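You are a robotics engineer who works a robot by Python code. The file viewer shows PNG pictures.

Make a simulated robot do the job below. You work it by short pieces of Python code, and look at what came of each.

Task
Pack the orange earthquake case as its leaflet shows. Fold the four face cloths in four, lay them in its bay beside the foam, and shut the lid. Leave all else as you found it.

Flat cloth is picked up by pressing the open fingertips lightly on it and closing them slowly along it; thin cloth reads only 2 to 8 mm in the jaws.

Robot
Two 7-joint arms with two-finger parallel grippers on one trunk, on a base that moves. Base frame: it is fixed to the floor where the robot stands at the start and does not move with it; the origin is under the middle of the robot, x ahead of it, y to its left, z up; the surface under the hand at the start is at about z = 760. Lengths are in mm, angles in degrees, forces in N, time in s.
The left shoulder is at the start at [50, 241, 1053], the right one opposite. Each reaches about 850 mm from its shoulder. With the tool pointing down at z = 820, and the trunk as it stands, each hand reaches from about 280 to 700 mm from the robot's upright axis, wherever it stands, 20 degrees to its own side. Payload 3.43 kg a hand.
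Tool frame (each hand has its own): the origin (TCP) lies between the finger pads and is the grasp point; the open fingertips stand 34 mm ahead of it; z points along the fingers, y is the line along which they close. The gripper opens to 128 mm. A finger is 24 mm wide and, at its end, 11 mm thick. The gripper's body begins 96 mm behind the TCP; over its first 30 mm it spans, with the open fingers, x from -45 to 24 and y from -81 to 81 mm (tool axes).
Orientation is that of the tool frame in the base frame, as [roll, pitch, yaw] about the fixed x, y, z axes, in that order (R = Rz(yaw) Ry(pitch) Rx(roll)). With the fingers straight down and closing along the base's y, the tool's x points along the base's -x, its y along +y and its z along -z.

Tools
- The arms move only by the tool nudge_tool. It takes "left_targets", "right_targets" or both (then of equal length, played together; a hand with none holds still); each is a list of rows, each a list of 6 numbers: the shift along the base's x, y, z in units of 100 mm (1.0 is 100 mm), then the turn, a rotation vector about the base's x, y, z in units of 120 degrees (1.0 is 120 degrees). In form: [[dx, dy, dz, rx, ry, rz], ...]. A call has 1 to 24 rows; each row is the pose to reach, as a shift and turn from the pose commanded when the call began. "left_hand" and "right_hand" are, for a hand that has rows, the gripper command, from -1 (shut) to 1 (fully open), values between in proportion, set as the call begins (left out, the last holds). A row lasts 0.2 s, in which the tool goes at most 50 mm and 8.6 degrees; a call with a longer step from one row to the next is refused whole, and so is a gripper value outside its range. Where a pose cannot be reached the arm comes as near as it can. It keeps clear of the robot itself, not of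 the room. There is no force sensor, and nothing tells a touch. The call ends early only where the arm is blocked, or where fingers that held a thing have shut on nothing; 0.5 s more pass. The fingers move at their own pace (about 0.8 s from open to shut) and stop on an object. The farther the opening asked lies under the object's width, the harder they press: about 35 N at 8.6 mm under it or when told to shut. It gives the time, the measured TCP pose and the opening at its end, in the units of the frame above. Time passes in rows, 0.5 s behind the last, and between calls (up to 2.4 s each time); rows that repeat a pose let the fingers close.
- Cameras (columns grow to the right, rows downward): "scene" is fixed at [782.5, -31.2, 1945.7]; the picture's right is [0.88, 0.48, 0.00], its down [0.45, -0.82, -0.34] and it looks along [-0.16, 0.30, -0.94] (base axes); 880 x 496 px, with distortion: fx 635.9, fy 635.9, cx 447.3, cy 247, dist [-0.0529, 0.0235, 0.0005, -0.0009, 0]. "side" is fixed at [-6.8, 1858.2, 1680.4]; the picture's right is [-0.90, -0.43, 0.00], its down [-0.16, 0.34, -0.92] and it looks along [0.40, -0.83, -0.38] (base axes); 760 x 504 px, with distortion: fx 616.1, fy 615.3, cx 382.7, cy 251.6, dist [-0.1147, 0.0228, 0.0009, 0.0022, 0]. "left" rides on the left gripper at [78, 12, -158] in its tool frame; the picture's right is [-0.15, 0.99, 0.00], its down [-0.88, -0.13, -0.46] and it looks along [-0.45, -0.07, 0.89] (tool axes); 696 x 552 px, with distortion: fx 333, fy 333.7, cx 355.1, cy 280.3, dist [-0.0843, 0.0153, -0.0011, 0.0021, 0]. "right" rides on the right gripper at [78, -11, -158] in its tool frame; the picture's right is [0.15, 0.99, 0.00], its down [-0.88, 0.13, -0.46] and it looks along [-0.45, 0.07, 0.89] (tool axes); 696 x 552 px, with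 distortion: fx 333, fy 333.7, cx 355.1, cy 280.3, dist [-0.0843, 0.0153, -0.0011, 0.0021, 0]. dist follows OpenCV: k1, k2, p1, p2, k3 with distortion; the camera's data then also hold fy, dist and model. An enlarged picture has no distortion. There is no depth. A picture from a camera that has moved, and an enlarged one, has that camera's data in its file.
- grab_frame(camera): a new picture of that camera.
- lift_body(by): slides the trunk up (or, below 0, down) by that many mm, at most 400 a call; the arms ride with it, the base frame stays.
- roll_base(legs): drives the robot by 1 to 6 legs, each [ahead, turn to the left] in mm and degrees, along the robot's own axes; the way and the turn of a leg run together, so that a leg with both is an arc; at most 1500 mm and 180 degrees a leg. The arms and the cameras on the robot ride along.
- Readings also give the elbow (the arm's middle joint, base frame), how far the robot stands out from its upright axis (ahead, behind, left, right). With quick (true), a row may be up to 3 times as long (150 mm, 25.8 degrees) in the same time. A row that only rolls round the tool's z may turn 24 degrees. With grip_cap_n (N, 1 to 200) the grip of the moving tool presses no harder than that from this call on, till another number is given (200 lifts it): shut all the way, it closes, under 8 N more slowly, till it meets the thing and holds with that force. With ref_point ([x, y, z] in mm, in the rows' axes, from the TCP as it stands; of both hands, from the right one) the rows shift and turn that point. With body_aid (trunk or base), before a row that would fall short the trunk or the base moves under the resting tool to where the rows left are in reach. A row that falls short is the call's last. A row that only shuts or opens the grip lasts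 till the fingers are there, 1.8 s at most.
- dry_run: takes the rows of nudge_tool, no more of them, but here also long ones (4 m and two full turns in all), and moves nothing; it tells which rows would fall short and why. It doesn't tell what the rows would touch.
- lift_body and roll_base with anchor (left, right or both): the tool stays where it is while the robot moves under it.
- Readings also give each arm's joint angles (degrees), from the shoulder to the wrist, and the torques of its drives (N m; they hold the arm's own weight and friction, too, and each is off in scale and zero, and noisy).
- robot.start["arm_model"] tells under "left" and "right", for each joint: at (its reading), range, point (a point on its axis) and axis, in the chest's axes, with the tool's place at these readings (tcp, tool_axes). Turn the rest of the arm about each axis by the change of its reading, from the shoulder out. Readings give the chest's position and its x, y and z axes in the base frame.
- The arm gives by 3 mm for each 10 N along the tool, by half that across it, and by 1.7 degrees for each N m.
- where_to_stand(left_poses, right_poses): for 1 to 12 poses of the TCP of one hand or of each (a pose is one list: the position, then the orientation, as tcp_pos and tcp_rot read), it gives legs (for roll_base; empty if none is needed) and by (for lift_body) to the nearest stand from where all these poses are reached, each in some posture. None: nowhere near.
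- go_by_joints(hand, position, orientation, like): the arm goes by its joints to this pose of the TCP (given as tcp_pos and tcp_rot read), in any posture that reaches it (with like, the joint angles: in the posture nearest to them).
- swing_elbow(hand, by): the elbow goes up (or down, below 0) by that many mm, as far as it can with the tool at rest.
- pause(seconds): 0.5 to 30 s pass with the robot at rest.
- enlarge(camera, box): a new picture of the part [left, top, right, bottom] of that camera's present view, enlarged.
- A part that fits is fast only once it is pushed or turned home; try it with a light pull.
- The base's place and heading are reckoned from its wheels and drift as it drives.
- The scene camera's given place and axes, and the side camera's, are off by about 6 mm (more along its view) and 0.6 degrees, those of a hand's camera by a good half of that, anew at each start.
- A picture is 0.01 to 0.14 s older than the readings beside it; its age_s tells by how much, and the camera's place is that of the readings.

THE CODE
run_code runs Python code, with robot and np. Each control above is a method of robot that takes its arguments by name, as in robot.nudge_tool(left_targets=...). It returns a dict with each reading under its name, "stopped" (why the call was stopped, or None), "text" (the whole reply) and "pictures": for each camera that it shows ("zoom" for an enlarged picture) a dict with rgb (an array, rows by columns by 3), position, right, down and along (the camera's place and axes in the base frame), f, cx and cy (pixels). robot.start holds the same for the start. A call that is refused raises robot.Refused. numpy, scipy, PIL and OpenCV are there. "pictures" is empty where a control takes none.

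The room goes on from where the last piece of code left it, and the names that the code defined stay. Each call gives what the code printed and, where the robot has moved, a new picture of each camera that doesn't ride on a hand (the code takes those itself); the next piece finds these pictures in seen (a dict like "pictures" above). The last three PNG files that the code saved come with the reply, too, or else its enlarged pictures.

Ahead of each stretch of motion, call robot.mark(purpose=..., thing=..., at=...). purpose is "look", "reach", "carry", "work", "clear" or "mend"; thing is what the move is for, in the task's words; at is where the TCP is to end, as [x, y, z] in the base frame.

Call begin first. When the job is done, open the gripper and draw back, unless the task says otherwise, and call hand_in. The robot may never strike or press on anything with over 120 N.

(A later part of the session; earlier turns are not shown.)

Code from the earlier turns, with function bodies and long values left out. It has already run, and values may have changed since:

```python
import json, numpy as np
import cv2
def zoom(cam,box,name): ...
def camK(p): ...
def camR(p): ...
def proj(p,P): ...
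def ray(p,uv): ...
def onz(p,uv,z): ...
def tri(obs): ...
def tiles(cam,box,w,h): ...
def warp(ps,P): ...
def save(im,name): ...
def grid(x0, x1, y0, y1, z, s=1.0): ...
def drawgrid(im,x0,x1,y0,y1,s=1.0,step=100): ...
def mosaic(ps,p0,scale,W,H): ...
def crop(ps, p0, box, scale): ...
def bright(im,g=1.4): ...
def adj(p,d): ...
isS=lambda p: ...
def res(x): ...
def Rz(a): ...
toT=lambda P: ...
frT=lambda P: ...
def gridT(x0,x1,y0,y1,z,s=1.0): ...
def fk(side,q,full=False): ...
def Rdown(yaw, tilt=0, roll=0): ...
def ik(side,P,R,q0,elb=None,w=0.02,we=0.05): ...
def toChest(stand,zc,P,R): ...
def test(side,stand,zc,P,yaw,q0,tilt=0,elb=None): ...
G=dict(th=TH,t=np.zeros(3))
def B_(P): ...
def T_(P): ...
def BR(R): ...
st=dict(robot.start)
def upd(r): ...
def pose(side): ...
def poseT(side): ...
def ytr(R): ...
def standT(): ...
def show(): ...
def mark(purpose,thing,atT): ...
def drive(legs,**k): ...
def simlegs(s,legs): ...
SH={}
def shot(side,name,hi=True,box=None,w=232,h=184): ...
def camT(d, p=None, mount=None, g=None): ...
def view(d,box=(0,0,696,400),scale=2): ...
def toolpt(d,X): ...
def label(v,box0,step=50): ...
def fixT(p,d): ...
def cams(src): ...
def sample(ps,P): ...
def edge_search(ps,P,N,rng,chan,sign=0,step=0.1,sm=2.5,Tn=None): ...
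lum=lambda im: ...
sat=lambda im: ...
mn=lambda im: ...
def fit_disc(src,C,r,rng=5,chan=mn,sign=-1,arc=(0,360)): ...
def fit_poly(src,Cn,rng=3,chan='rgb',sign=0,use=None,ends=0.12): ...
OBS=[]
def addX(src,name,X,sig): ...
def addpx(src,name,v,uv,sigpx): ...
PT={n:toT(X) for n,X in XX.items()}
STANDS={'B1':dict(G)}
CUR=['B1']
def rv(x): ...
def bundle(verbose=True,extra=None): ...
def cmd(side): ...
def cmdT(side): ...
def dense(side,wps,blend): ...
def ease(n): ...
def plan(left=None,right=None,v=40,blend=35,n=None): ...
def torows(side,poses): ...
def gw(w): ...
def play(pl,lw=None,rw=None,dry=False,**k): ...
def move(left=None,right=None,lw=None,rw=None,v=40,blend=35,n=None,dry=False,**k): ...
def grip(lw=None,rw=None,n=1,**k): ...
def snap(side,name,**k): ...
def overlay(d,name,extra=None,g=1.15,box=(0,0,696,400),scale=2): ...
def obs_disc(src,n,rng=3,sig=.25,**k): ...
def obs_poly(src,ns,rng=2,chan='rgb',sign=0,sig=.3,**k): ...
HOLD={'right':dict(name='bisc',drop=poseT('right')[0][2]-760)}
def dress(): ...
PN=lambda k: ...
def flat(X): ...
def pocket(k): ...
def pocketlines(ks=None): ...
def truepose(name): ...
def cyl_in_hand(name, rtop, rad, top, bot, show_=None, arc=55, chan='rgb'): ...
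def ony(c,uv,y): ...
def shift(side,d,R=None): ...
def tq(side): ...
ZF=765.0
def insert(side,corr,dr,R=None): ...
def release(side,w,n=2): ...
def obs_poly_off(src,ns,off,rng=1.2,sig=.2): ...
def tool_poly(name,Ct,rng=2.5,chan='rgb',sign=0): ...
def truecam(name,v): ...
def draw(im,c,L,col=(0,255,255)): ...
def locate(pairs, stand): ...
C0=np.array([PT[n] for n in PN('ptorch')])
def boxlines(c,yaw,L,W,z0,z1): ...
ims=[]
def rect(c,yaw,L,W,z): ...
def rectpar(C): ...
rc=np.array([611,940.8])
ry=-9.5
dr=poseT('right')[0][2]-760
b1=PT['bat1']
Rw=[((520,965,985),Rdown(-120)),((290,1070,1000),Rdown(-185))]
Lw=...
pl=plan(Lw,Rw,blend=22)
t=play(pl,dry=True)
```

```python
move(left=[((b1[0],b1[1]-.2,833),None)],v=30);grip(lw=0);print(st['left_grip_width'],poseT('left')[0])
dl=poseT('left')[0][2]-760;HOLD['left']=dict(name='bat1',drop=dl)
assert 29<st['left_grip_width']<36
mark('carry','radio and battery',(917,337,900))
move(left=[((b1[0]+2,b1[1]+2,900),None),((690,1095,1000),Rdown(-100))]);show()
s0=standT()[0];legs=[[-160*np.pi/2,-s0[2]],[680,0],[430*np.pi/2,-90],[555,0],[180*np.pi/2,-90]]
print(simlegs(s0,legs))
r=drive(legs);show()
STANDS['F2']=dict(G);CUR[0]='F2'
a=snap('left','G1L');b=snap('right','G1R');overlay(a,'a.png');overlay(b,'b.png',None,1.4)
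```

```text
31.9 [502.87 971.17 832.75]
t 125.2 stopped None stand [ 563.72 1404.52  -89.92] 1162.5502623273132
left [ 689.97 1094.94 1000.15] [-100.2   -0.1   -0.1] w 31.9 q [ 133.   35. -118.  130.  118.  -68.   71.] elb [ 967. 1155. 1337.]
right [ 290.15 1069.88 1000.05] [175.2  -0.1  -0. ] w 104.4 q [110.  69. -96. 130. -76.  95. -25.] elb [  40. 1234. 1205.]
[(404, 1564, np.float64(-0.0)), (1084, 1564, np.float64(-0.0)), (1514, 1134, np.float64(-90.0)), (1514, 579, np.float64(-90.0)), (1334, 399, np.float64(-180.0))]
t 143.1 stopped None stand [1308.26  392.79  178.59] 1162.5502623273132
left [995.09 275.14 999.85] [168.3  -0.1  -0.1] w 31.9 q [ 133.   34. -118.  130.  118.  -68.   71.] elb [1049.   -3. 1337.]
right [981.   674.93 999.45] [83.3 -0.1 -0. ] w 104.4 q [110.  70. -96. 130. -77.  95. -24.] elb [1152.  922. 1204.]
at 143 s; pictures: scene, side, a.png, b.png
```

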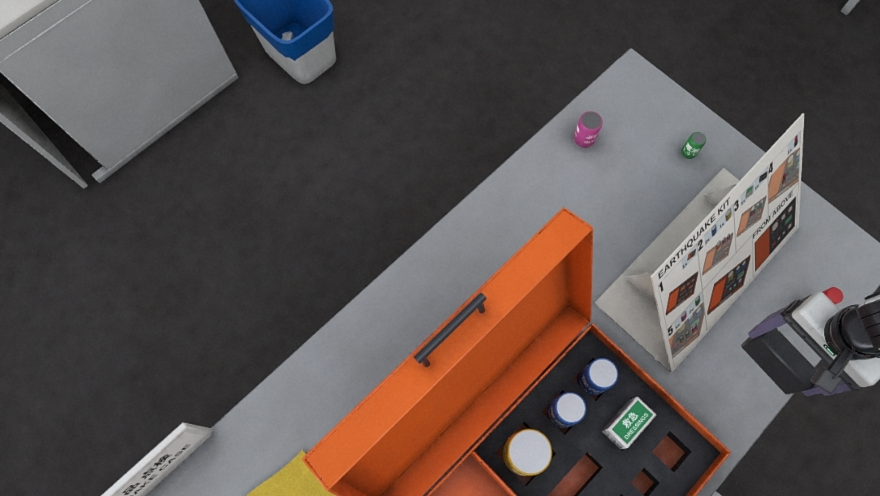

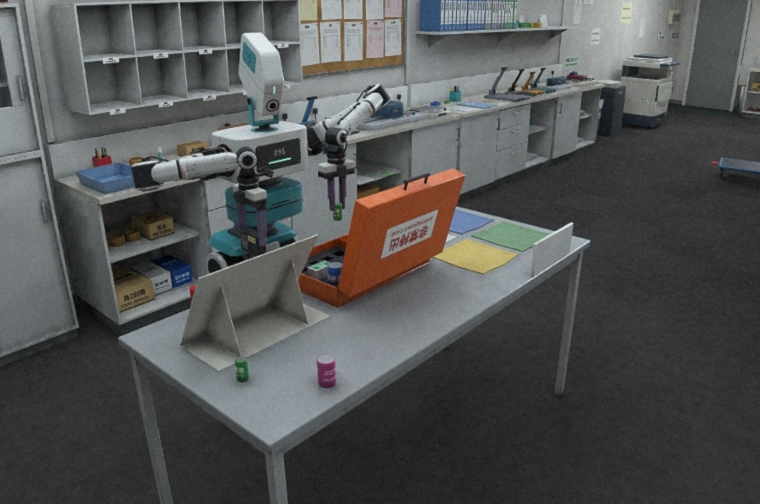

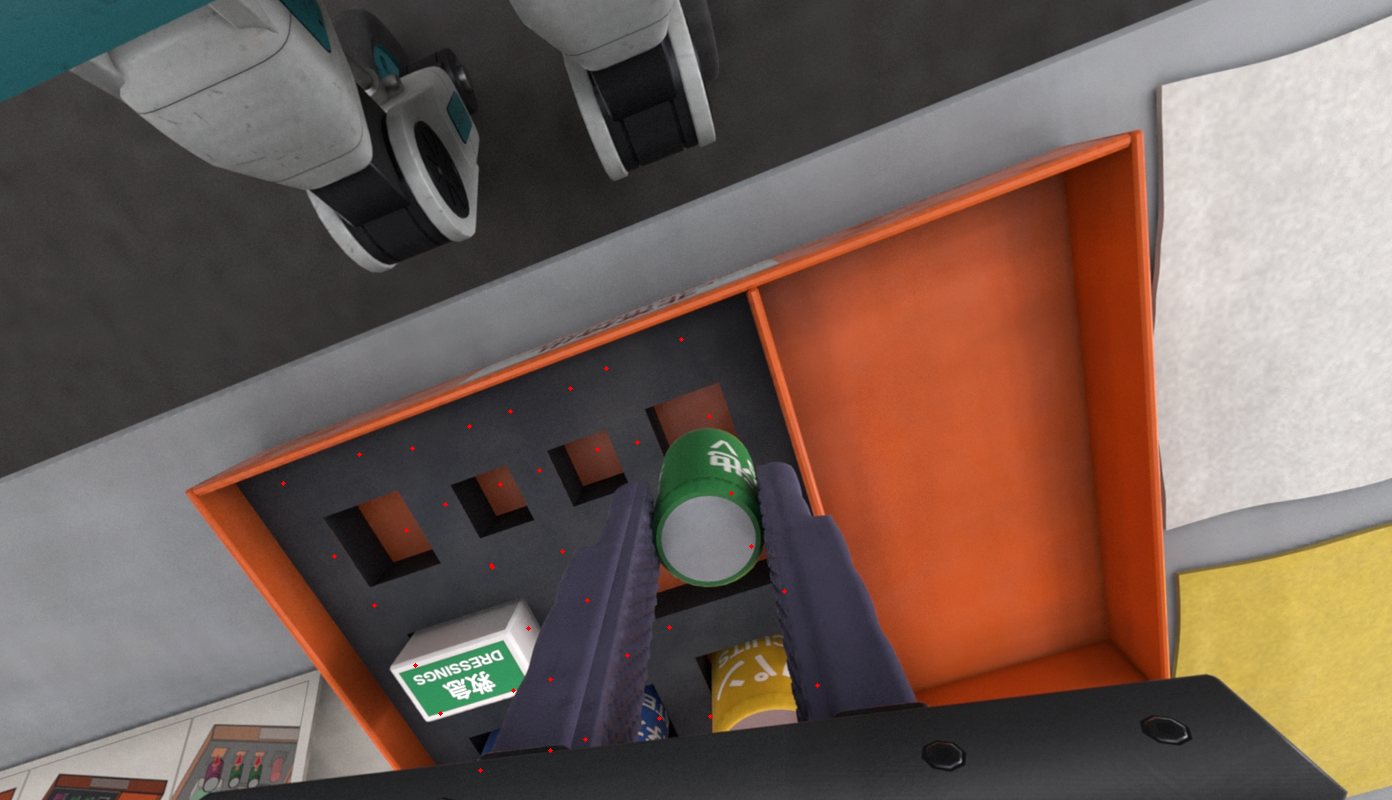

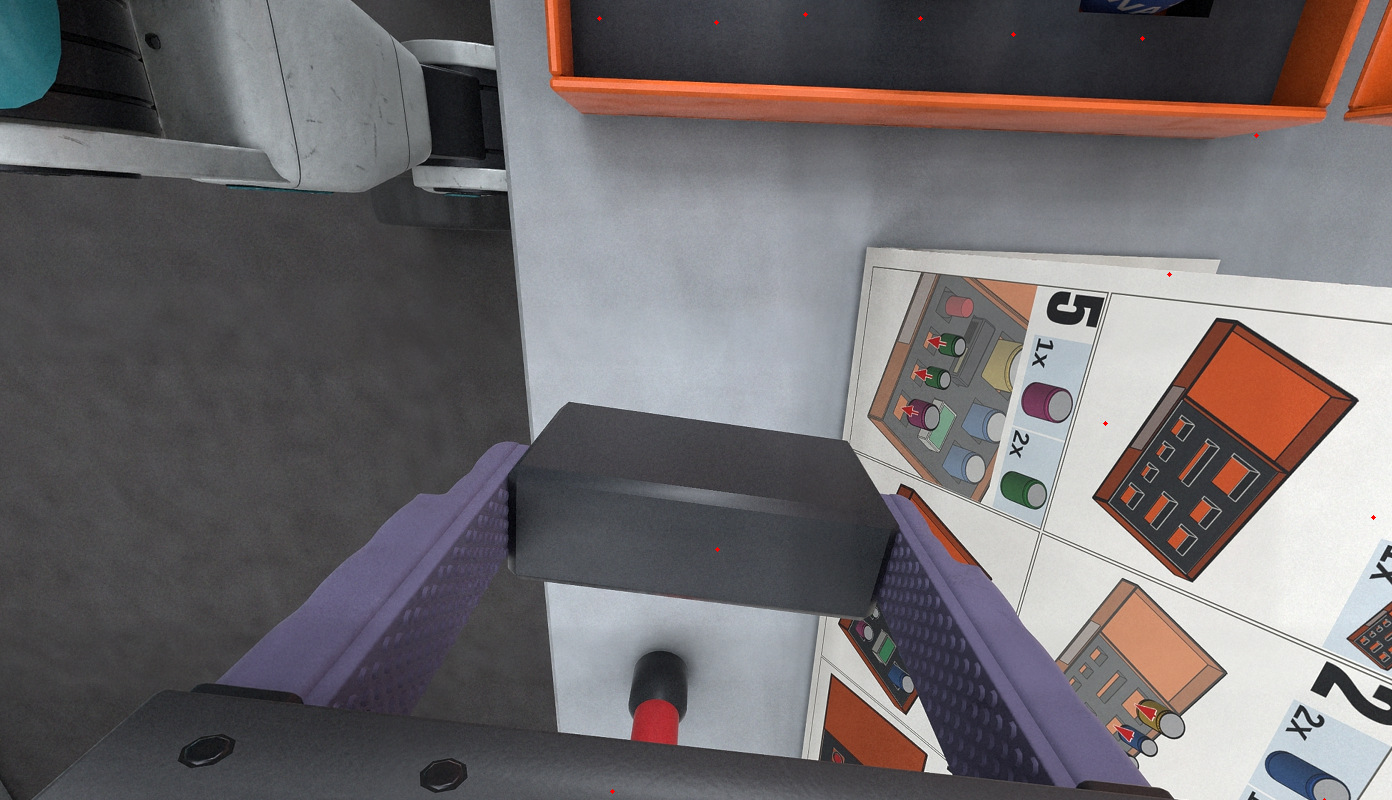

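```python
locate([('G1L',(324,516),'pgluc1'),('G1L',(398,491),'pgluc2'),('G1L',(440,563),'pgluc3'),('G1L',(372,587),'pgluc0'),('G1L',(451,485),'pbatR1'),('G1L',(533,520),'pbatR3'),('G1L',(547,449),'pbatL1'),('G1L',(720,383),'ptorch2'),('G1R',(1220,260),'leafBaseL')],'F2')
for k in['batR','gluc']: obs_poly('G1L',PN('p'+k),1.5,sig=.25)
addpx('G1R','leafBaseL',SH['G1R']['v'],(1220,260),1.5)
bundle(False,flat);show()
def set_torch_pocket():
    c=pocket('batL')[0]+[0.0,-63.9,0];h=21.4
    for n,d in zip(PN('ptorch'),[(-h,h),(h,h),(h,-h),(-h,-h)]): PT[n]=c+[*d,0]
print(fit_poly('F9L',np.array([PT[n] for n in PN('ptorch')]),1.5)[0].mean(0)-fit_poly('F9L',np.array([PT[n] for n in PN('pbatL')]),1.5)[0].mean(0))
set_torch_pocket()
pc=pocket('radio')[0];dr=HOLD['right']['drop']
Rw=[((960,480,985),Rdown(35)),((pc[0]+4,pc[1]+12,945),Rdown(2)),((pc[0],pc[1],915),Rdown(0)),((pc[0],pc[1],798+dr+10),None)]
Lw=[((1020,110,980),Rdown(160))]
pl=plan(Lw,Rw,blend=22);print(min(np.linalg.norm(l[0]-r[0]) for l,r in zip(pl['left'],pl['right'])))
t=play(pl,dry=True)
if 'every row' in t:
    mark('carry','radio',(pc[0],pc[1],ZF+dr))
    play(pl);show()
    b=snap('right','G2R');overlay(b,'b.png',pocketlines(['radio','torch','batL','batR','gluc']),1.7)
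```

```text
turn 0.44 shift [26.35  9.07] res [0.64 0.62 1.34 0.74 0.37 1.44 0.62 2.08 0.46]
G1L pbatR0 [[0.2, 0.8], [-0.0, 0.6], [0.1, 0.5], [0.1, 1.0]] [0.05, 0.04, 0.03, 0.04]
G1L pgluc0 [[0.4, 0.8], [0.1, 0.4], [0.3, 0.4], [0.2, 1.1]] [0.05, 0.06, 0.03, 0.04]
t 143.1 stopped None stand [1335.23  404.59  179.11] 1162.5342453719572
left [1023.15  284.07  999.83] [168.82  -0.1   -0.1 ] w 31.9 q [ 133.   34. -118.  130.  118.  -68.   71.] elb [1079.    6. 1337.]
right [1005.39  683.71  999.43] [83.82 -0.1  -0.  ] w 104.4 q [110.  70. -96. 130. -77.  95. -24.] elb [1174.  932. 1204.]
[ -0.04 -63.9   -0.02]
243.3567028132203
dry 14 every row is in reach
t 146.3 stopped None stand [1335.45  404.56  179.14] 1163.3342453719572
left [1020.49  109.9   980.43] [160.12   0.1    0.2 ] w 31.9 q [ 131.   76. -122.  135.  102.  -89.   37.] elb [1201. -131. 1217.]
right [918.09 336.12 883.83] [-0.08  0.1   0.2 ] w 104.4 q [  97.   -2. -106.   82.  -80.   75.   81.] elb [ 981.  619. 1196.]
at 146 s; pictures: scene, side, b.png
```

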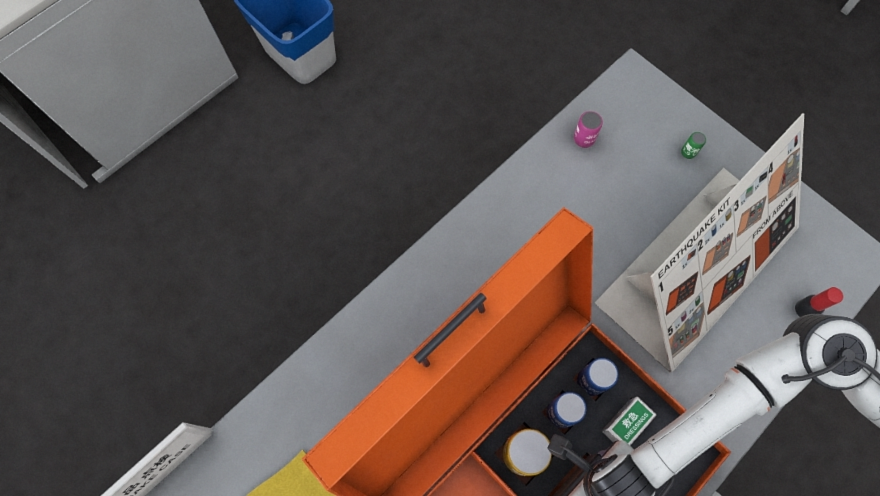

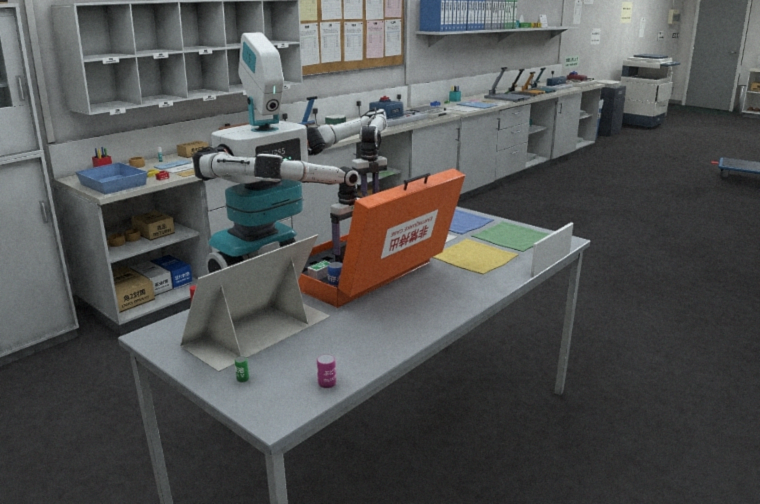

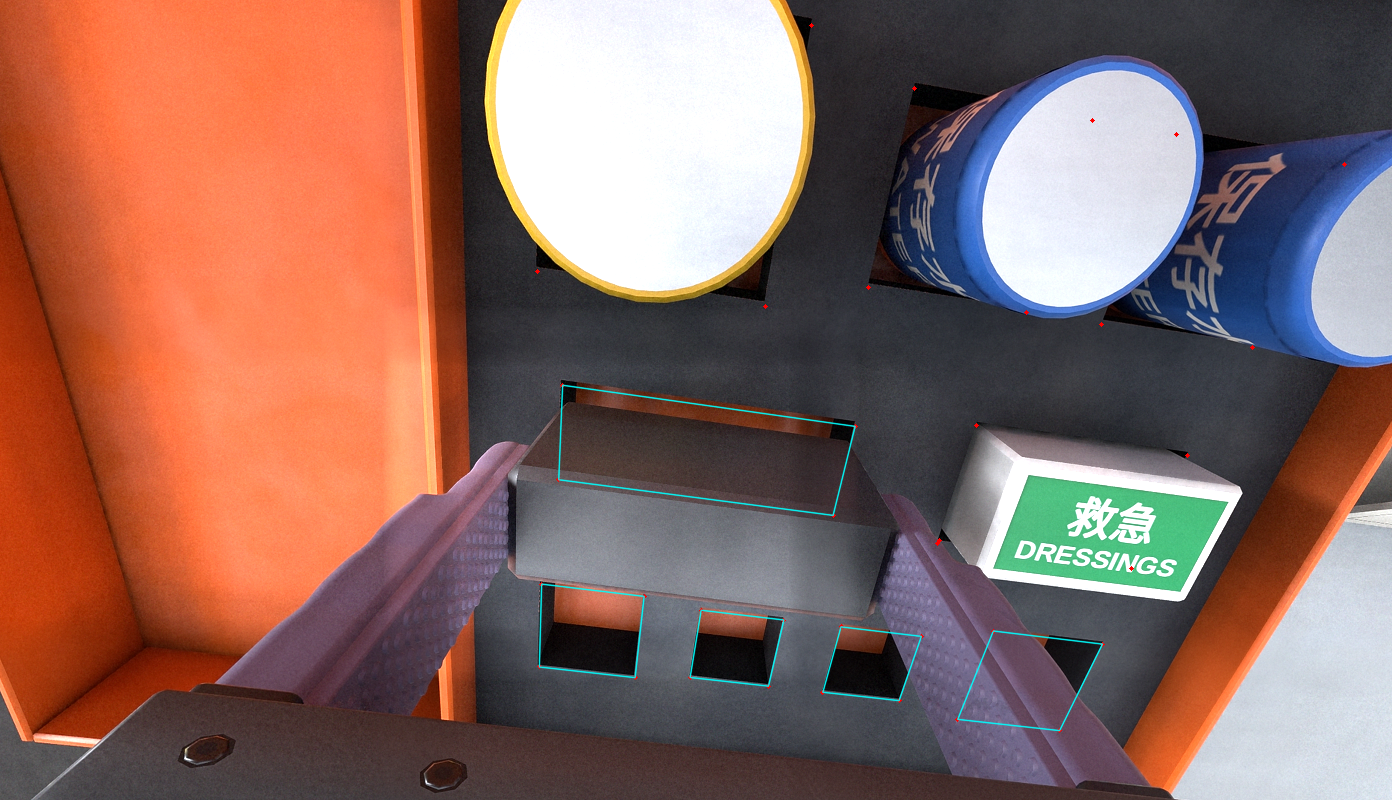

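```python
def corner_zoom(name,ns,half=9,s=.08,g=2.5):
    ps,c=cams(name);ims=[]
    for n in ns:
        X=PT[n];im=bright(warp(ps,grid(X[0]-half,X[0]+half,X[1]-half,X[1]+half,X[2],s)),g).copy();m=int(half/s)
        cv2.drawMarker(im,(m,m),(0,255,255),cv2.MARKER_CROSS,9,1);cv2.putText(im,n,(2,12),0,.45,(255,255,0),1);ims.append(im)
    return np.hstack(ims)
def fit_corner(name,n,sx,sy,off,L=(1.5,7),rng=1.2):
    # sx, sy: directions in which the pocket's two edges leave the corner
    ps,c=cams(name);X=PT[n]+off;u=np.linspace(*L,10)[:,None];ex=np.array([1.,0,0]);ey=np.array([0,1.,0])
    oy,_=edge_search(ps,X+u*ex*sx,np.tile(ey,(10,1)),rng,'rgb',Tn=np.tile(ex,(10,1)));ox,_=edge_search(ps,X+u*ey*sy,np.tile(ex,(10,1)),rng,'rgb',Tn=np.tile(ey,(10,1)))
    Y=X+[np.median(ox),np.median(oy),0];print(name,n,(Y-PT[n])[:2],'sd %.2f %.2f'%(ox.std(),oy.std()));addX(name,n,Y,.2)
SG={0:(1,-1),1:(-1,-1),2:(-1,1),3:(1,1)}
for n in('pradio0','pradio3','pbisc1','pwatM2','pwatM3','pbisc2'): fit_corner('G2R',n,*SG[int(n[-1])],np.array([-1.8,0,0]),L=(1,4.5))
obs_poly_off('G2R',PN('pbatL'),[-1.4,0,0],1.0)
bundle(False,flat);set_torch_pocket()
p,R,P=truepose('G2R');print(p,ytr(R),P,pocket('radio'))
Ct,e=tool_poly('G2R',rect((0,0),90,99.4,28.1,dr-70),1.3);print(rectpar(Ct),e)
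b=SH['G2R'];v=crop(b['tiles'],b['raw'],(260,175,450,245),8);c=truecam('G2R',v);im=bright(v['rgb'],2.5).copy()
for L in pocketlines(['radio']): draw(im,c,L)
draw(im,c,p+np.array([[0,49.5,dr-3],[17,49.5,dr-3],[17,-49.5,dr-3],[0,-49.5,dr-3]])@R.T,(255,0,0))
save(im,'a.png')
```

```text
G2R pradio0 [-1.89 -0.53] sd 0.01 0.01
G2R pradio3 [-1.84 -0.6 ] sd 0.01 0.03
G2R pbisc1 [-1.57 -0.5 ] sd 0.02 0.05
G2R pwatM2 [-1.45 -0.45] sd 0.02 0.02
G2R pwatM3 [-1.47 -0.37] sd 0.02 0.01
G2R pbisc2 [-1.49 -0.59] sd 0.03 0.07
G2R pbatL0 [[-1.3, -0.5], [-1.2, -0.3], [-1.3, -0.4], [-1.4, -0.6]] [0.02, 0.01, 0.01, 0.02]
[919.35 336.65 883.83] [-0.05  0.11  0.22] [919.04 336.49 883.86] (array([918.  , 336.48, 798.02]), np.float64(36.40170883796972), np.float64(107.93469725722045), np.float64(-0.029510644540494013), np.float64(-0.07477393510350405))
(array([ 0.19, -0.19,  5.75]), np.float64(89.60315260702025), np.float64(99.19728304414252), np.float64(28.763587430773462)) [0.01 0.25 0.01 0.49]
at 146 s; pictures: a.png
```

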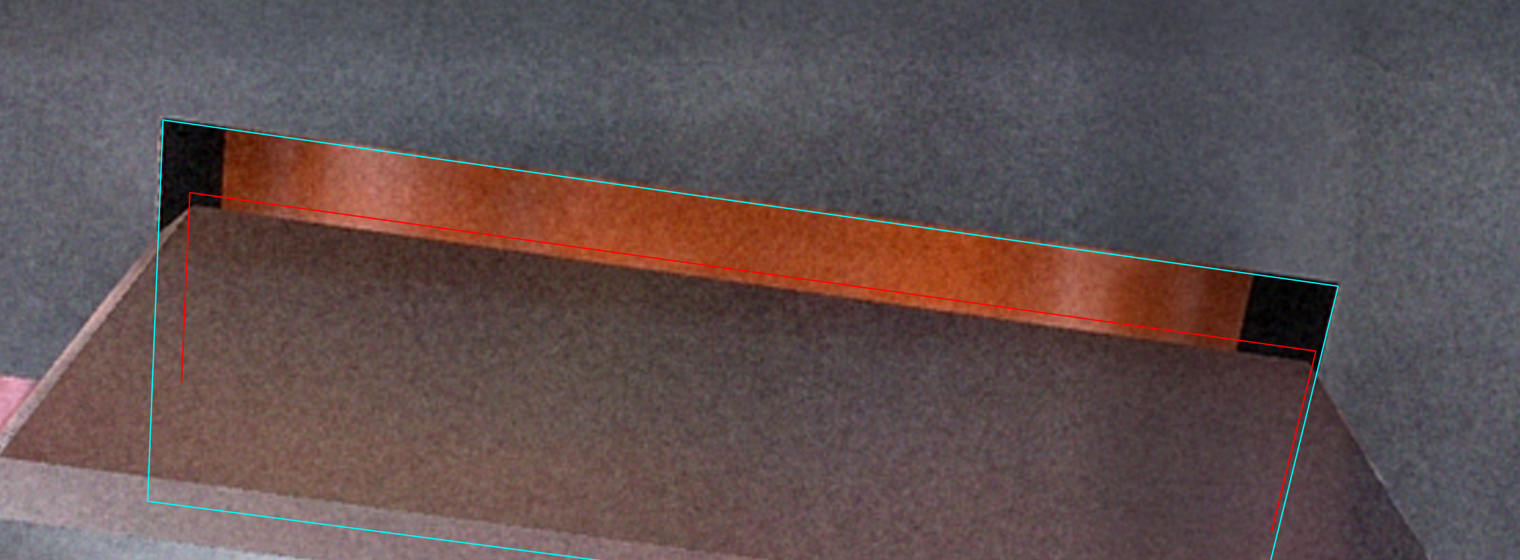

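```python
corr=pocket('radio')[0]+[-.15,0,0]-(p+R@[-.9,-.25,dr]);print(corr)
assert np.linalg.norm(corr[:2])<3.5
ok=insert('right',corr,dr)
if ok:
    p=poseT('right')[0]
    mark('clear','radio',(p[0],p[1],920));release('right',117)
    tc=tri([(truecam('F6R',SH['F6R']['v']),(1043,320)),(truecam('F4R',SH['F4R']['v']),(181,231)),(truecam('F1R',SH['F1R']['v']),(165,320)),(camT(SH['E1L'],SH['E1L']['v']),(1341,462))]);print(tc);tc=tc[0]
    Rw=[((p[0],p[1],905),None),((945,420,945),Rdown(22)),((1015,800,950),Rdown(100)),((tc[0],tc[1],930),Rdown(118))]
    t=move(right=Rw,dry=True,blend=22)
    if 'every row' in t:
        mark('reach','torch',(tc[0],tc[1],850))
        move(right=Rw,blend=22);show();PT['torch']=tc
        b=snap('right','G3R');overlay(b,'b.png',None,1.3)
        print(fit_disc('G3R',tc,15,3,chan=lambda im:im[...,0]-im[...,1],sign=-1,arc=(30,210)))
```

```text
[ -2.55  -0.2  -10.07]
entry [-0.25 -0.1   0.1 ] [20.   -0.8   8.96 -0.89 -0.19 -0.16  0.01]
floor [-0.24 -0.42  1.1 ] bottom at 765.0980474253638 [18.51 -1.2   7.14  0.01 -0.1  -0.08  0.02]
(array([1033.02,  902.23,  865.72]), [0.3, 0.4, 0.7, 0.8])
dry 18 every row is in reach
t 153.3 stopped None stand [1336.49  405.14  179.17] 1161.9483097526772
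left [1021.56  110.37  980.15] [160.25   0.1    0.2 ] w 31.9 q [ 132.   76. -122.  135.  102.  -89.   37.] elb [1202. -130. 1216.]
right [1033.4   902.25  929.95] [117.95  -0.2    0.1 ] w 117.4 q [ 109.  101. -105.  115.  -92.   94. -104.] elb [1329.  955. 1145.]
(array([1032.54,  902.74,  865.72]), np.float64(14.727563106720828), 0.03501290346186092)
at 153 s; pictures: scene, side, b.png
```

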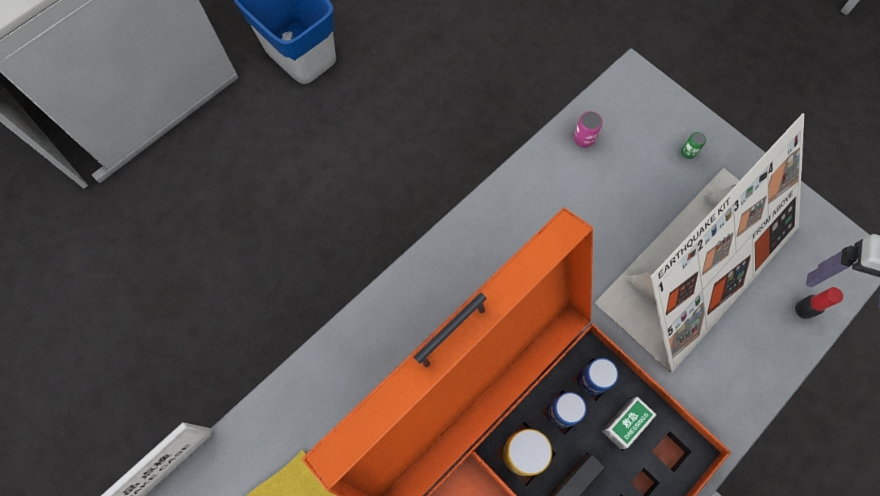

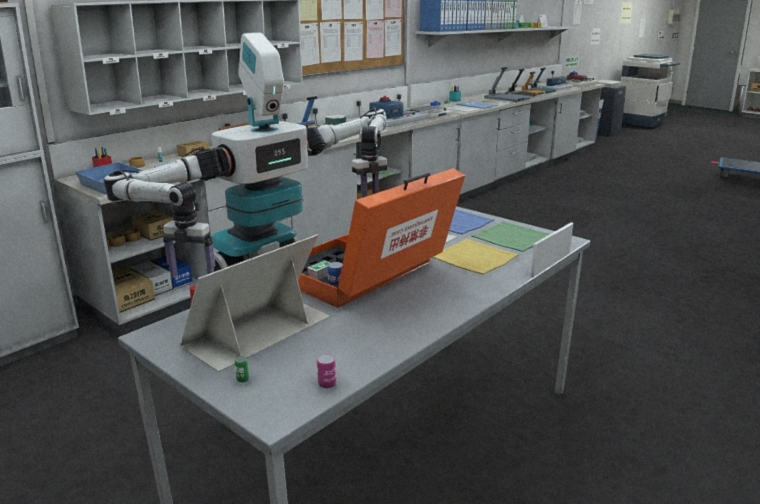

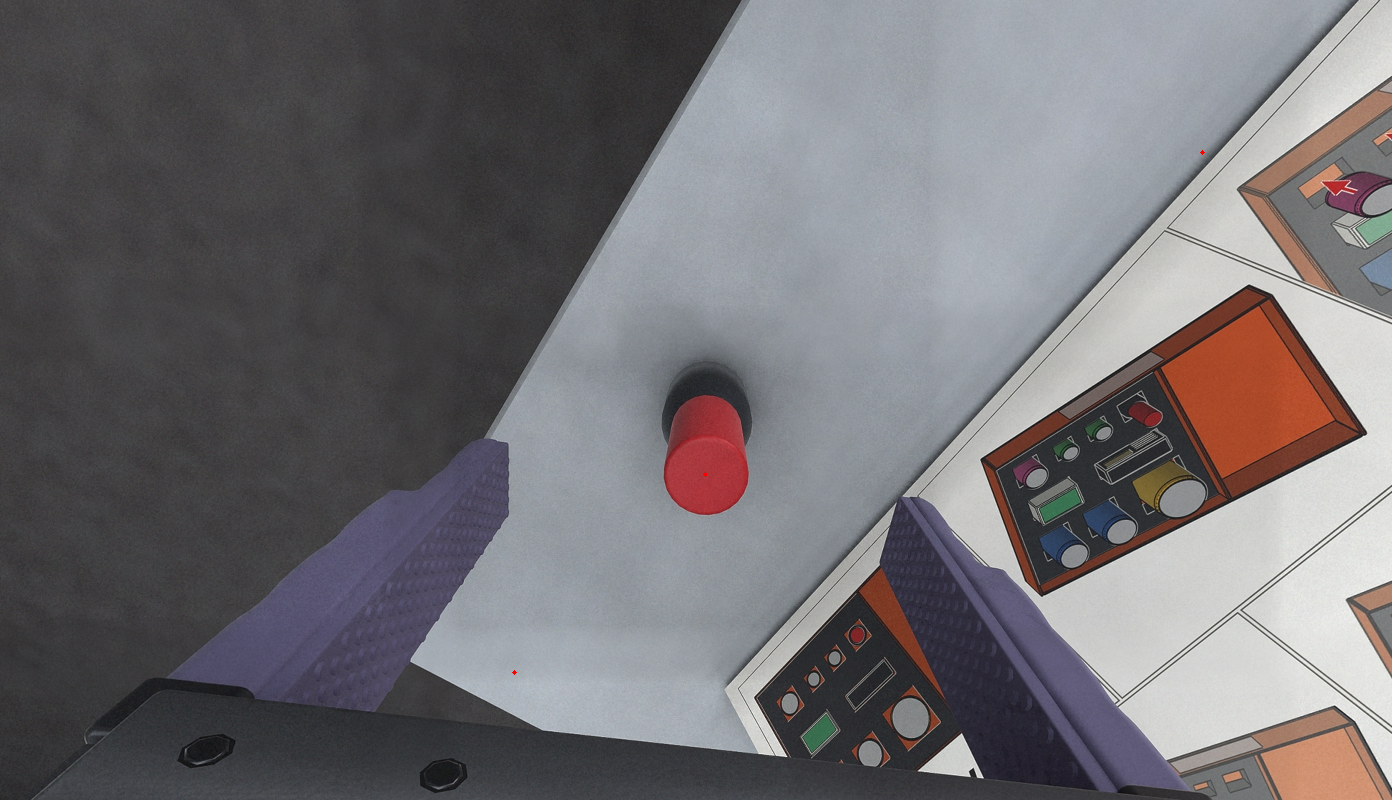

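```python
move(right=[((1032.6,902.6,852),None)],v=28,rw=56);grip(rw=0);print(st['right_grip_width'],poseT('right')[0])
dr=poseT('right')[0][2]-760;HOLD['right']=dict(name='torch',drop=dr)
assert 25<st['right_grip_width']<34
pc=pocket('torch')[0]
Rw=[((1028,897,905),None),((1000,700,950),Rdown(128)),((pc[0],pc[1]+25,950),Rdown(148)),((pc[0],pc[1],928),Rdown(150)),((pc[0],pc[1],798+dr+10),None)]
t=move(right=Rw,dry=True,blend=22)
if 'every row' in t:
    mark('carry','torch',(pc[0],pc[1],ZF+dr))
    move(right=Rw,blend=22);show()
    b=snap('right','G4R');overlay(b,'b.png',pocketlines(['radio','torch','batL','batR','gluc']),1.7)
```

```text
29.2 [1032.42  902.33  852.15]
dry 19 every row is in reach
t 159.9 stopped None stand [1336.49  405.14  179.17] 1162.2483097526772
left [1021.56  110.37  980.05] [160.25   0.1    0.2 ] w 31.9 q [ 130.   76. -121.  135.  102.  -90.   37.] elb [1201. -130. 1214.]
right [1005.03  297.97  900.15] [149.75   0.1    0.  ] w 29.2 q [  98.   -8. -102.   92.  -82.   77.  -52.] elb [ 987.  591. 1201.]
at 160 s; pictures: scene, side, b.png
```

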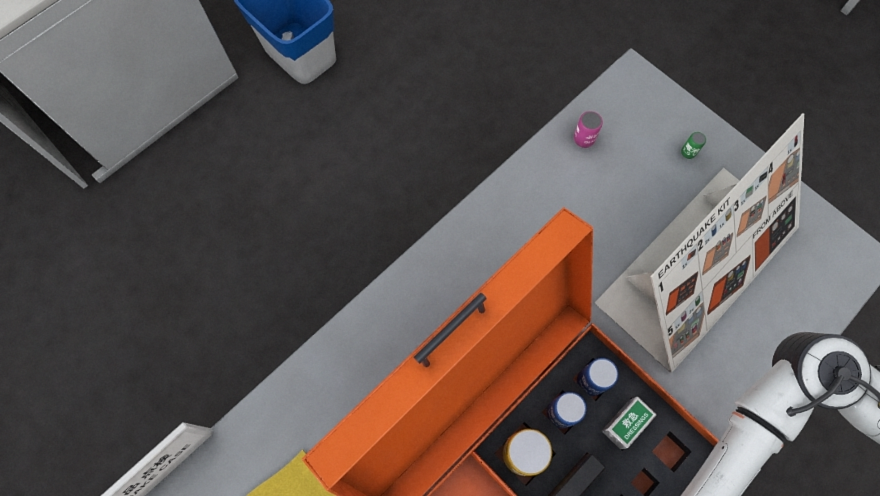

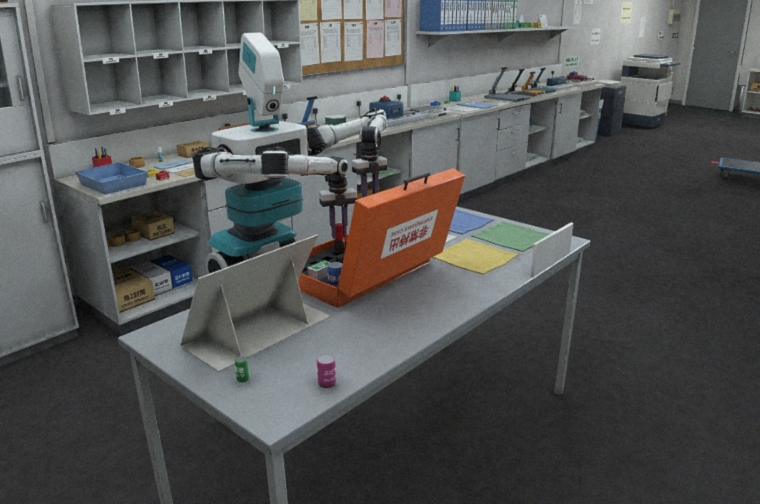

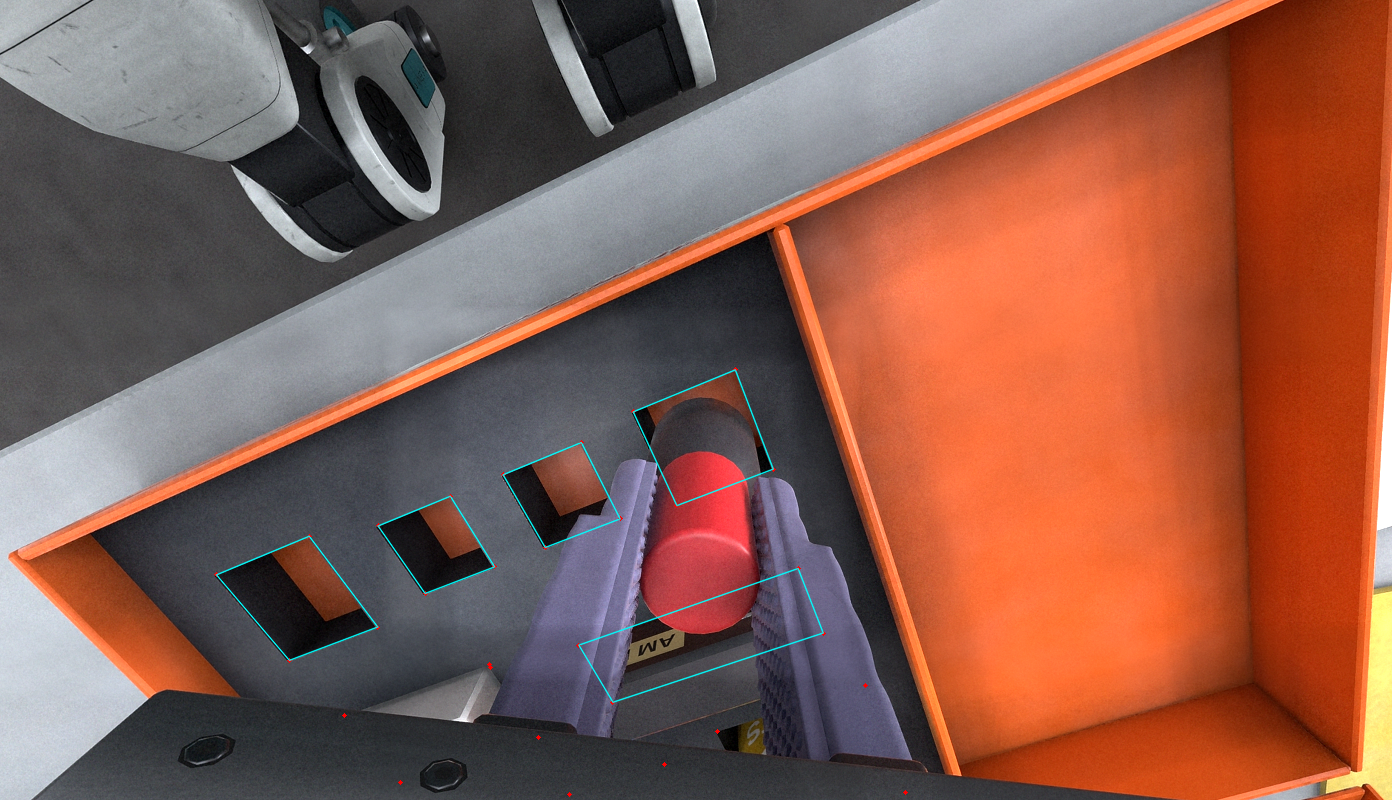

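```python
for k in['batR','gluc']: obs_poly('G4R',PN('p'+k),1.3,sig=.2)
for n in('pbatL1','pbatL2'): fit_corner('G4R',n,*SG[int(n[-1])],np.zeros(3),L=(1.5,12))
bundle(False,flat);set_torch_pocket()
for n in('ptorch1','ptorch2','ptorch3'): fit_corner('G4R',n,*SG[int(n[-1])],np.zeros(3),L=(1.5,5));OBS.pop()
t_,b_=cyl_in_hand('G4R',0,20,0,dr-2,arc=55)
p,R,P=truepose('G4R');corr=pocket('torch')[0]-(p+R@[0.6*b_[0],0.6*b_[1],dr]);print(p,ytr(R),corr)
assert np.linalg.norm(corr[:2])<2.5
ok=insert('right',corr,dr)
if ok:
    p=poseT('right')[0]
    mark('clear','torch',(1010,690,960));release('right',44)
    pc=pocket('batL')[0];dl=HOLD['left']['drop']
    move(right=[((p[0],p[1],925),None)],n=3)
    Rw=[((1005,400,955),None),((1010,690,975),Rdown(170))]
    Lw=[((1015,200,975),Rdown(160)),((pc[0],pc[1]-12,960),Rdown(160)),((pc[0],pc[1],930),Rdown(160)),((pc[0],pc[1],798+dl+10),None)]
    pl=plan(Lw,Rw,blend=18);print(min(np.linalg.norm(l[0]-r[0]) for l,r in zip(pl['left'],pl['right'])),[(np.round(l[0][1:])).tolist() for l in pl['left']])
    t=play(pl,dry=True)
    if 'every row' in t:
        mark('carry','battery',(pc[0],pc[1],ZF+dl))
        play(pl);show()
        a=snap('left','G5L');overlay(a,'a.png',pocketlines(['radio','torch','batL','batR','gluc']),1.4)
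```

```text
G4R pbatR0 [[-0.3, 1.0], [-0.2, 1.0], [-0.2, 0.8], [-0.3, 0.8]] [0.02, 0.02, 0.02, 0.01]
G4R pgluc0 [[-0.2, 1.1], [-0.1, 1.0], [-0.1, 0.9], [-0.2, 1.0]] [0.02, 0.01, 0.03, 0.03]
G4R pbatL1 [-0.23  0.86] sd 0.01 0.02
G4R pbatL2 [-0.35  0.78] sd 0.08 0.02
G4R ptorch1 [-0.09  0.39] sd 0.00 0.03
G4R ptorch2 [-0.    0.22] sd 0.05 0.02
G4R ptorch3 [-0.2   0.28] sd 0.02 0.01
top [0. 0. 0.] r 0.00 e 0.00 bottom [-0.05 -0.93] e 0.05
[1005.24  297.5   899.93] [149.78   0.08   0.02] [-0.35  0.67 -9.63]
entry [ 0.01 -0.16 -0.13] [16.8  -1.    8.73 -0.36 -0.08 -0.13  0.04]
floor [ 0.01 -0.47  0.97] bottom at 764.9696496627319 [16.19 -1.28  7.49 -0.49 -0.25 -0.28 -0.05]
197.87976259274032 [[-173.0, 979.0], [-144.0, 977.0], [-115.0, 976.0], [-86.0, 973.0], [-57.0, 970.0], [-29.0, 967.0], [-0.0, 964.0], [29.0, 961.0], [49.0, 947.0], [55.0, 918.0], [55.0, 894.0], [55.0, 881.0]]
dry 12 every row is in reach
t 166.6 stopped None stand [1336.71  405.01  179.18] 1162.717959415409
left [1005.23  362.81  880.72] [160.26   0.2    0.2 ] w 31.9 q [ 111.   16. -119.  119.   98.  -61.   77.] elb [ 995.  100. 1262.]
right [1010.54  690.2   975.42] [170.06  -0.3    0.2 ] w 44.1 q [ 109.   72. -100.  131.  -80.   92. -112.] elb [1183.  936. 1197.]
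at 167 s; pictures: scene, side, a.png
```

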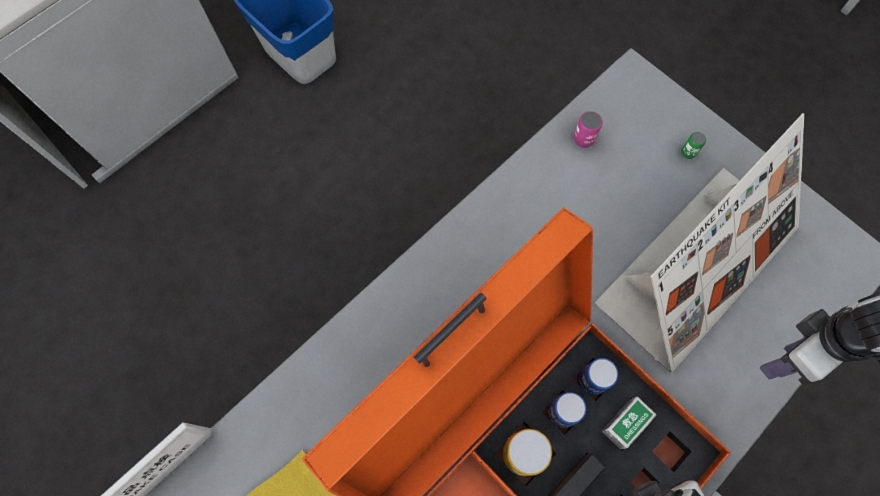

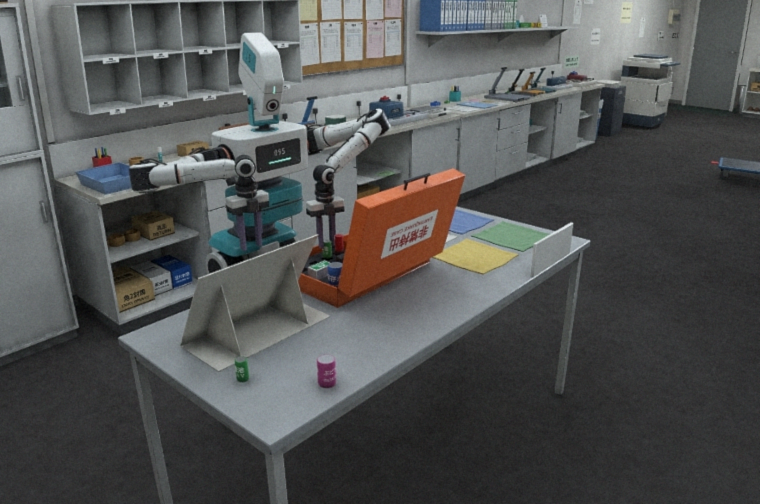

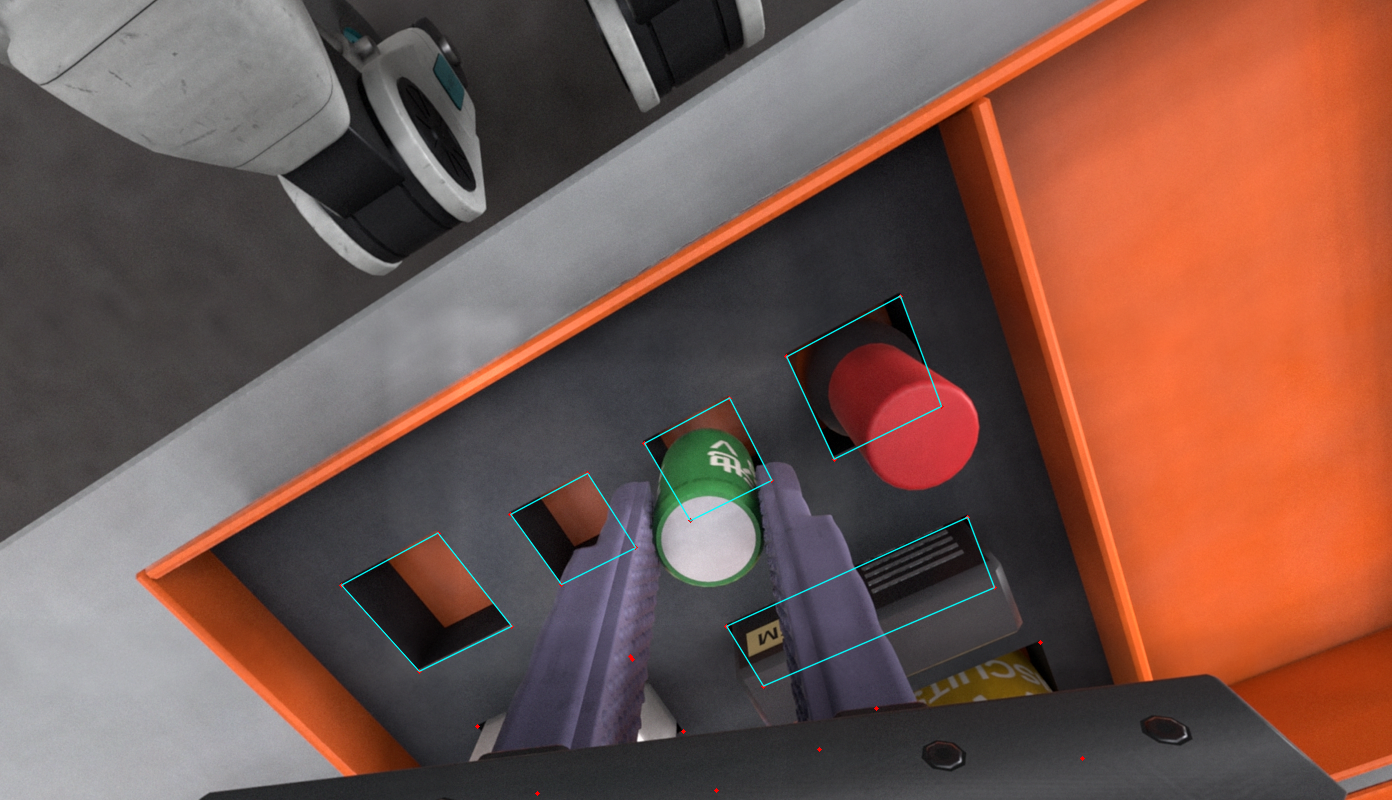

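```python
obs_poly('G5L',PN('pgluc'),1.3,sig=.2)
for n in('pbatL1','pbatL2','pbatR1','pbatR2'): fit_corner('G5L',n,*SG[int(n[-1])],np.zeros(3),L=(1.5,8))
bundle(False,flat);set_torch_pocket()
t_,b_=cyl_in_hand('G5L',13.5,16.5,dl-61,dl-2,arc=55)
p,R,P=truepose('G5L');off=0.5*(t_[:2]+b_);corr=pocket('batL')[0]-(p+R@[*off,dl]);print(p,ytr(R),corr)
assert np.linalg.norm(corr[:2])<2.5
ok=insert('left',corr,dl)
if ok:
    p=poseT('left')[0]
    mark('clear','battery',(1025,300,1000));release('left',41)
    move(left=[((p[0],p[1],925),None),((1025,300,1000),Rdown(168))],blend=20);show()
    a=snap('left','G6L');overlay(a,'a.png',None,1.4)
```

```text
G5L pgluc0 [[1.0, 0.1], [0.9, -0.0], [1.1, -0.1], [1.0, 0.1]] [0.03, 0.03, 0.05, 0.03]
G5L pbatL1 [0.9 0. ] sd 0.01 0.08
G5L pbatL2 [ 0.86 -0.  ] sd 0.02 0.03
G5L pbatR1 [0.88 0.06] sd 0.01 0.02
G5L pbatR2 [ 0.85 -0.03] sd 0.02 0.02
top [ 0.43 -0.56 11.75] r 13.46 e 0.01 bottom [ 0.04 -0.68] e 0.09
[1004.57  362.73  880.72] [160.3    0.24   0.22] [ 0.39 -0.47 -9.97]
entry [ 0.79 -0.26  0.15] [12.24 -0.02  4.98 -0.83 -0.07  0.1  -0.04]
floor [ 0.47 -0.26  0.85] bottom at 764.8536244755388 [11.82  0.84  5.12 -0.37  0.08  0.12 -0.03]
t 171.1 stopped None stand [1336.3   405.26  179.19] 1162.803886802852
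left [1025.77  299.94  999.8 ] [168.18   0.1   -0.3 ] w 40.9 q [ 126.   34. -111.  129.  114.  -73.   75.] elb [1060.   10. 1315.]
right [1009.88  689.88  974.9 ] [170.08  -0.3    0.1 ] w 44.1 q [ 109.   71. -100.  131.  -80.   92. -111.] elb [1182.  936. 1198.]
at 171 s; pictures: scene, side, a.png
```

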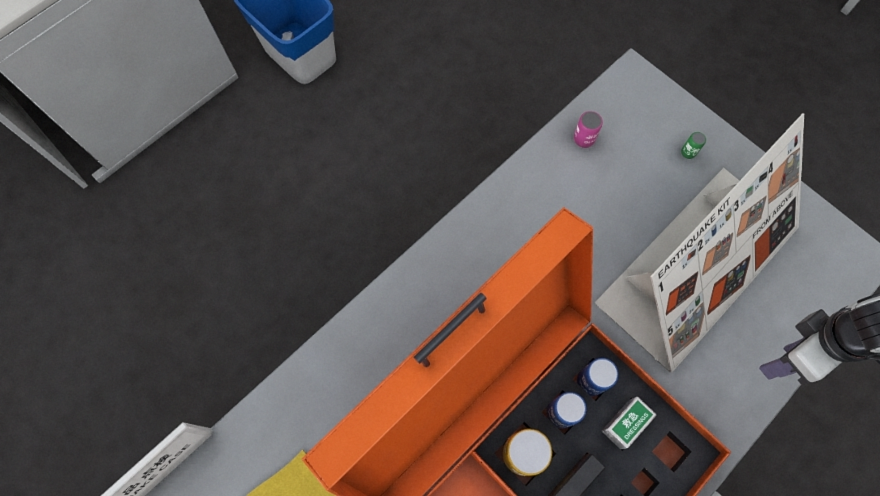

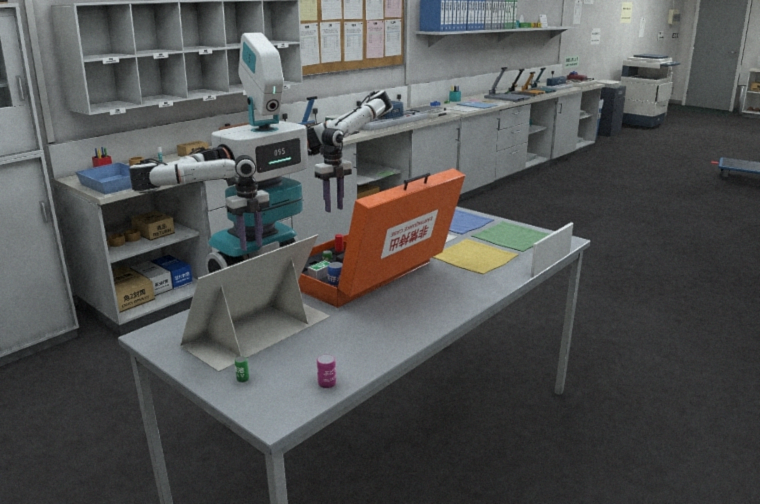

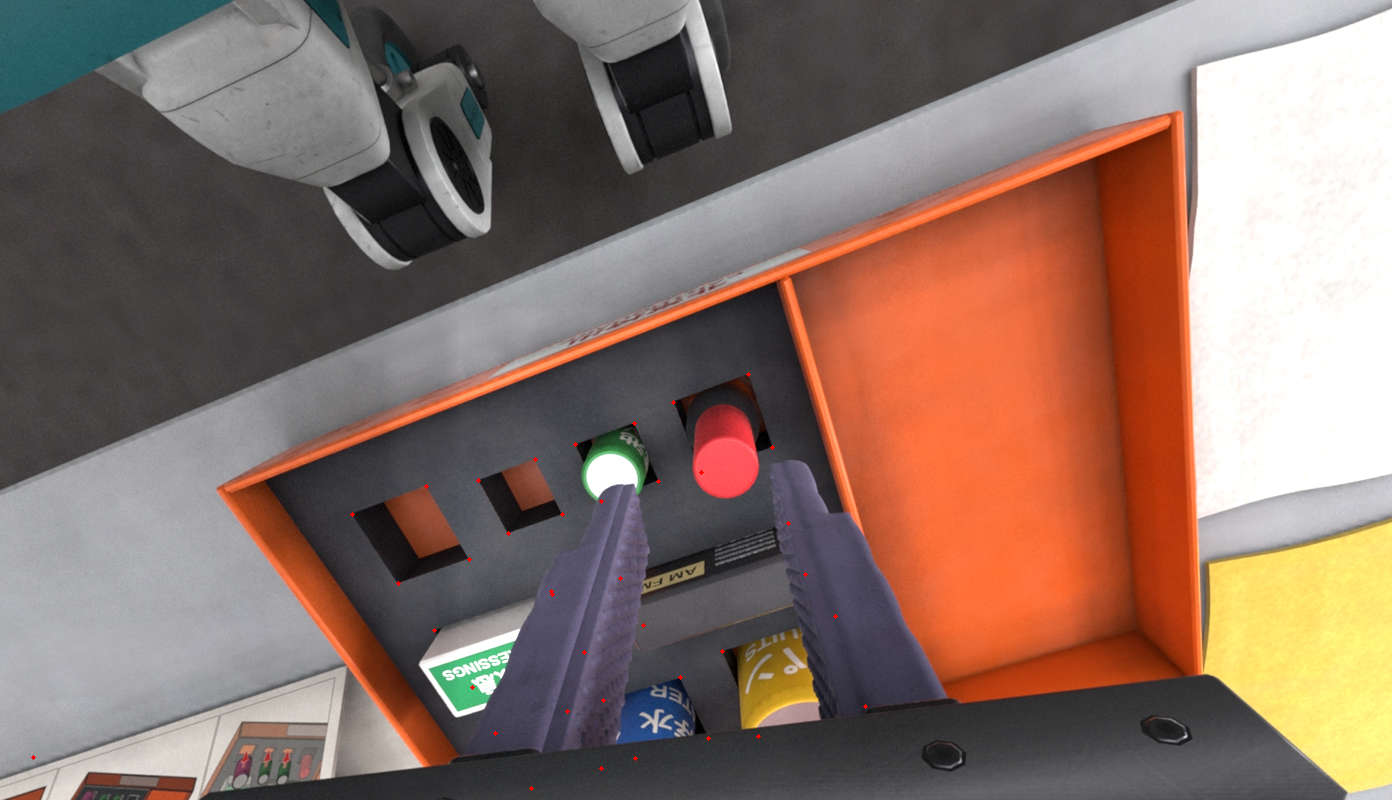

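```python
mark('reach','glucose jar and battery',(474,876,836))
s0=standT()[0];legs=[[-268,90-s0[2]],[900,0],[628,90],[460,0],[173,90]]
print(simlegs(s0,legs))
r=drive(legs);show()
STANDS['E2']=dict(G);CUR[0]='E2'
a=snap('left','H1L');b=snap('right','H1R');overlay(a,'b.png');overlay(b,'c.png')
```

```text
[(1506, 233, np.float64(90.0)), (1506, 1133, np.float64(90.0)), (1106, 1533, np.float64(180.0)), (646, 1533, np.float64(180.0)), (536, 1423, np.float64(270.0))]
t 189.8 stopped None stand [ 536.43 1429.08  -92.3 ] 1162.803886802852
left [ 634.   1115.88  999.7 ] [-103.32   -0.     -0.2 ] w 40.9 q [ 126.   34. -110.  129.  114.  -73.   75.] elb [ 923. 1142. 1314.]
right [ 243.68 1110.02  974.7 ] [-101.42   -0.1     0.1 ] w 44.1 q [ 109.   71. -100.  131.  -80.   92. -111.] elb [   2. 1288. 1197.]
at 190 s; pictures: scene, side, b.png, c.png
```

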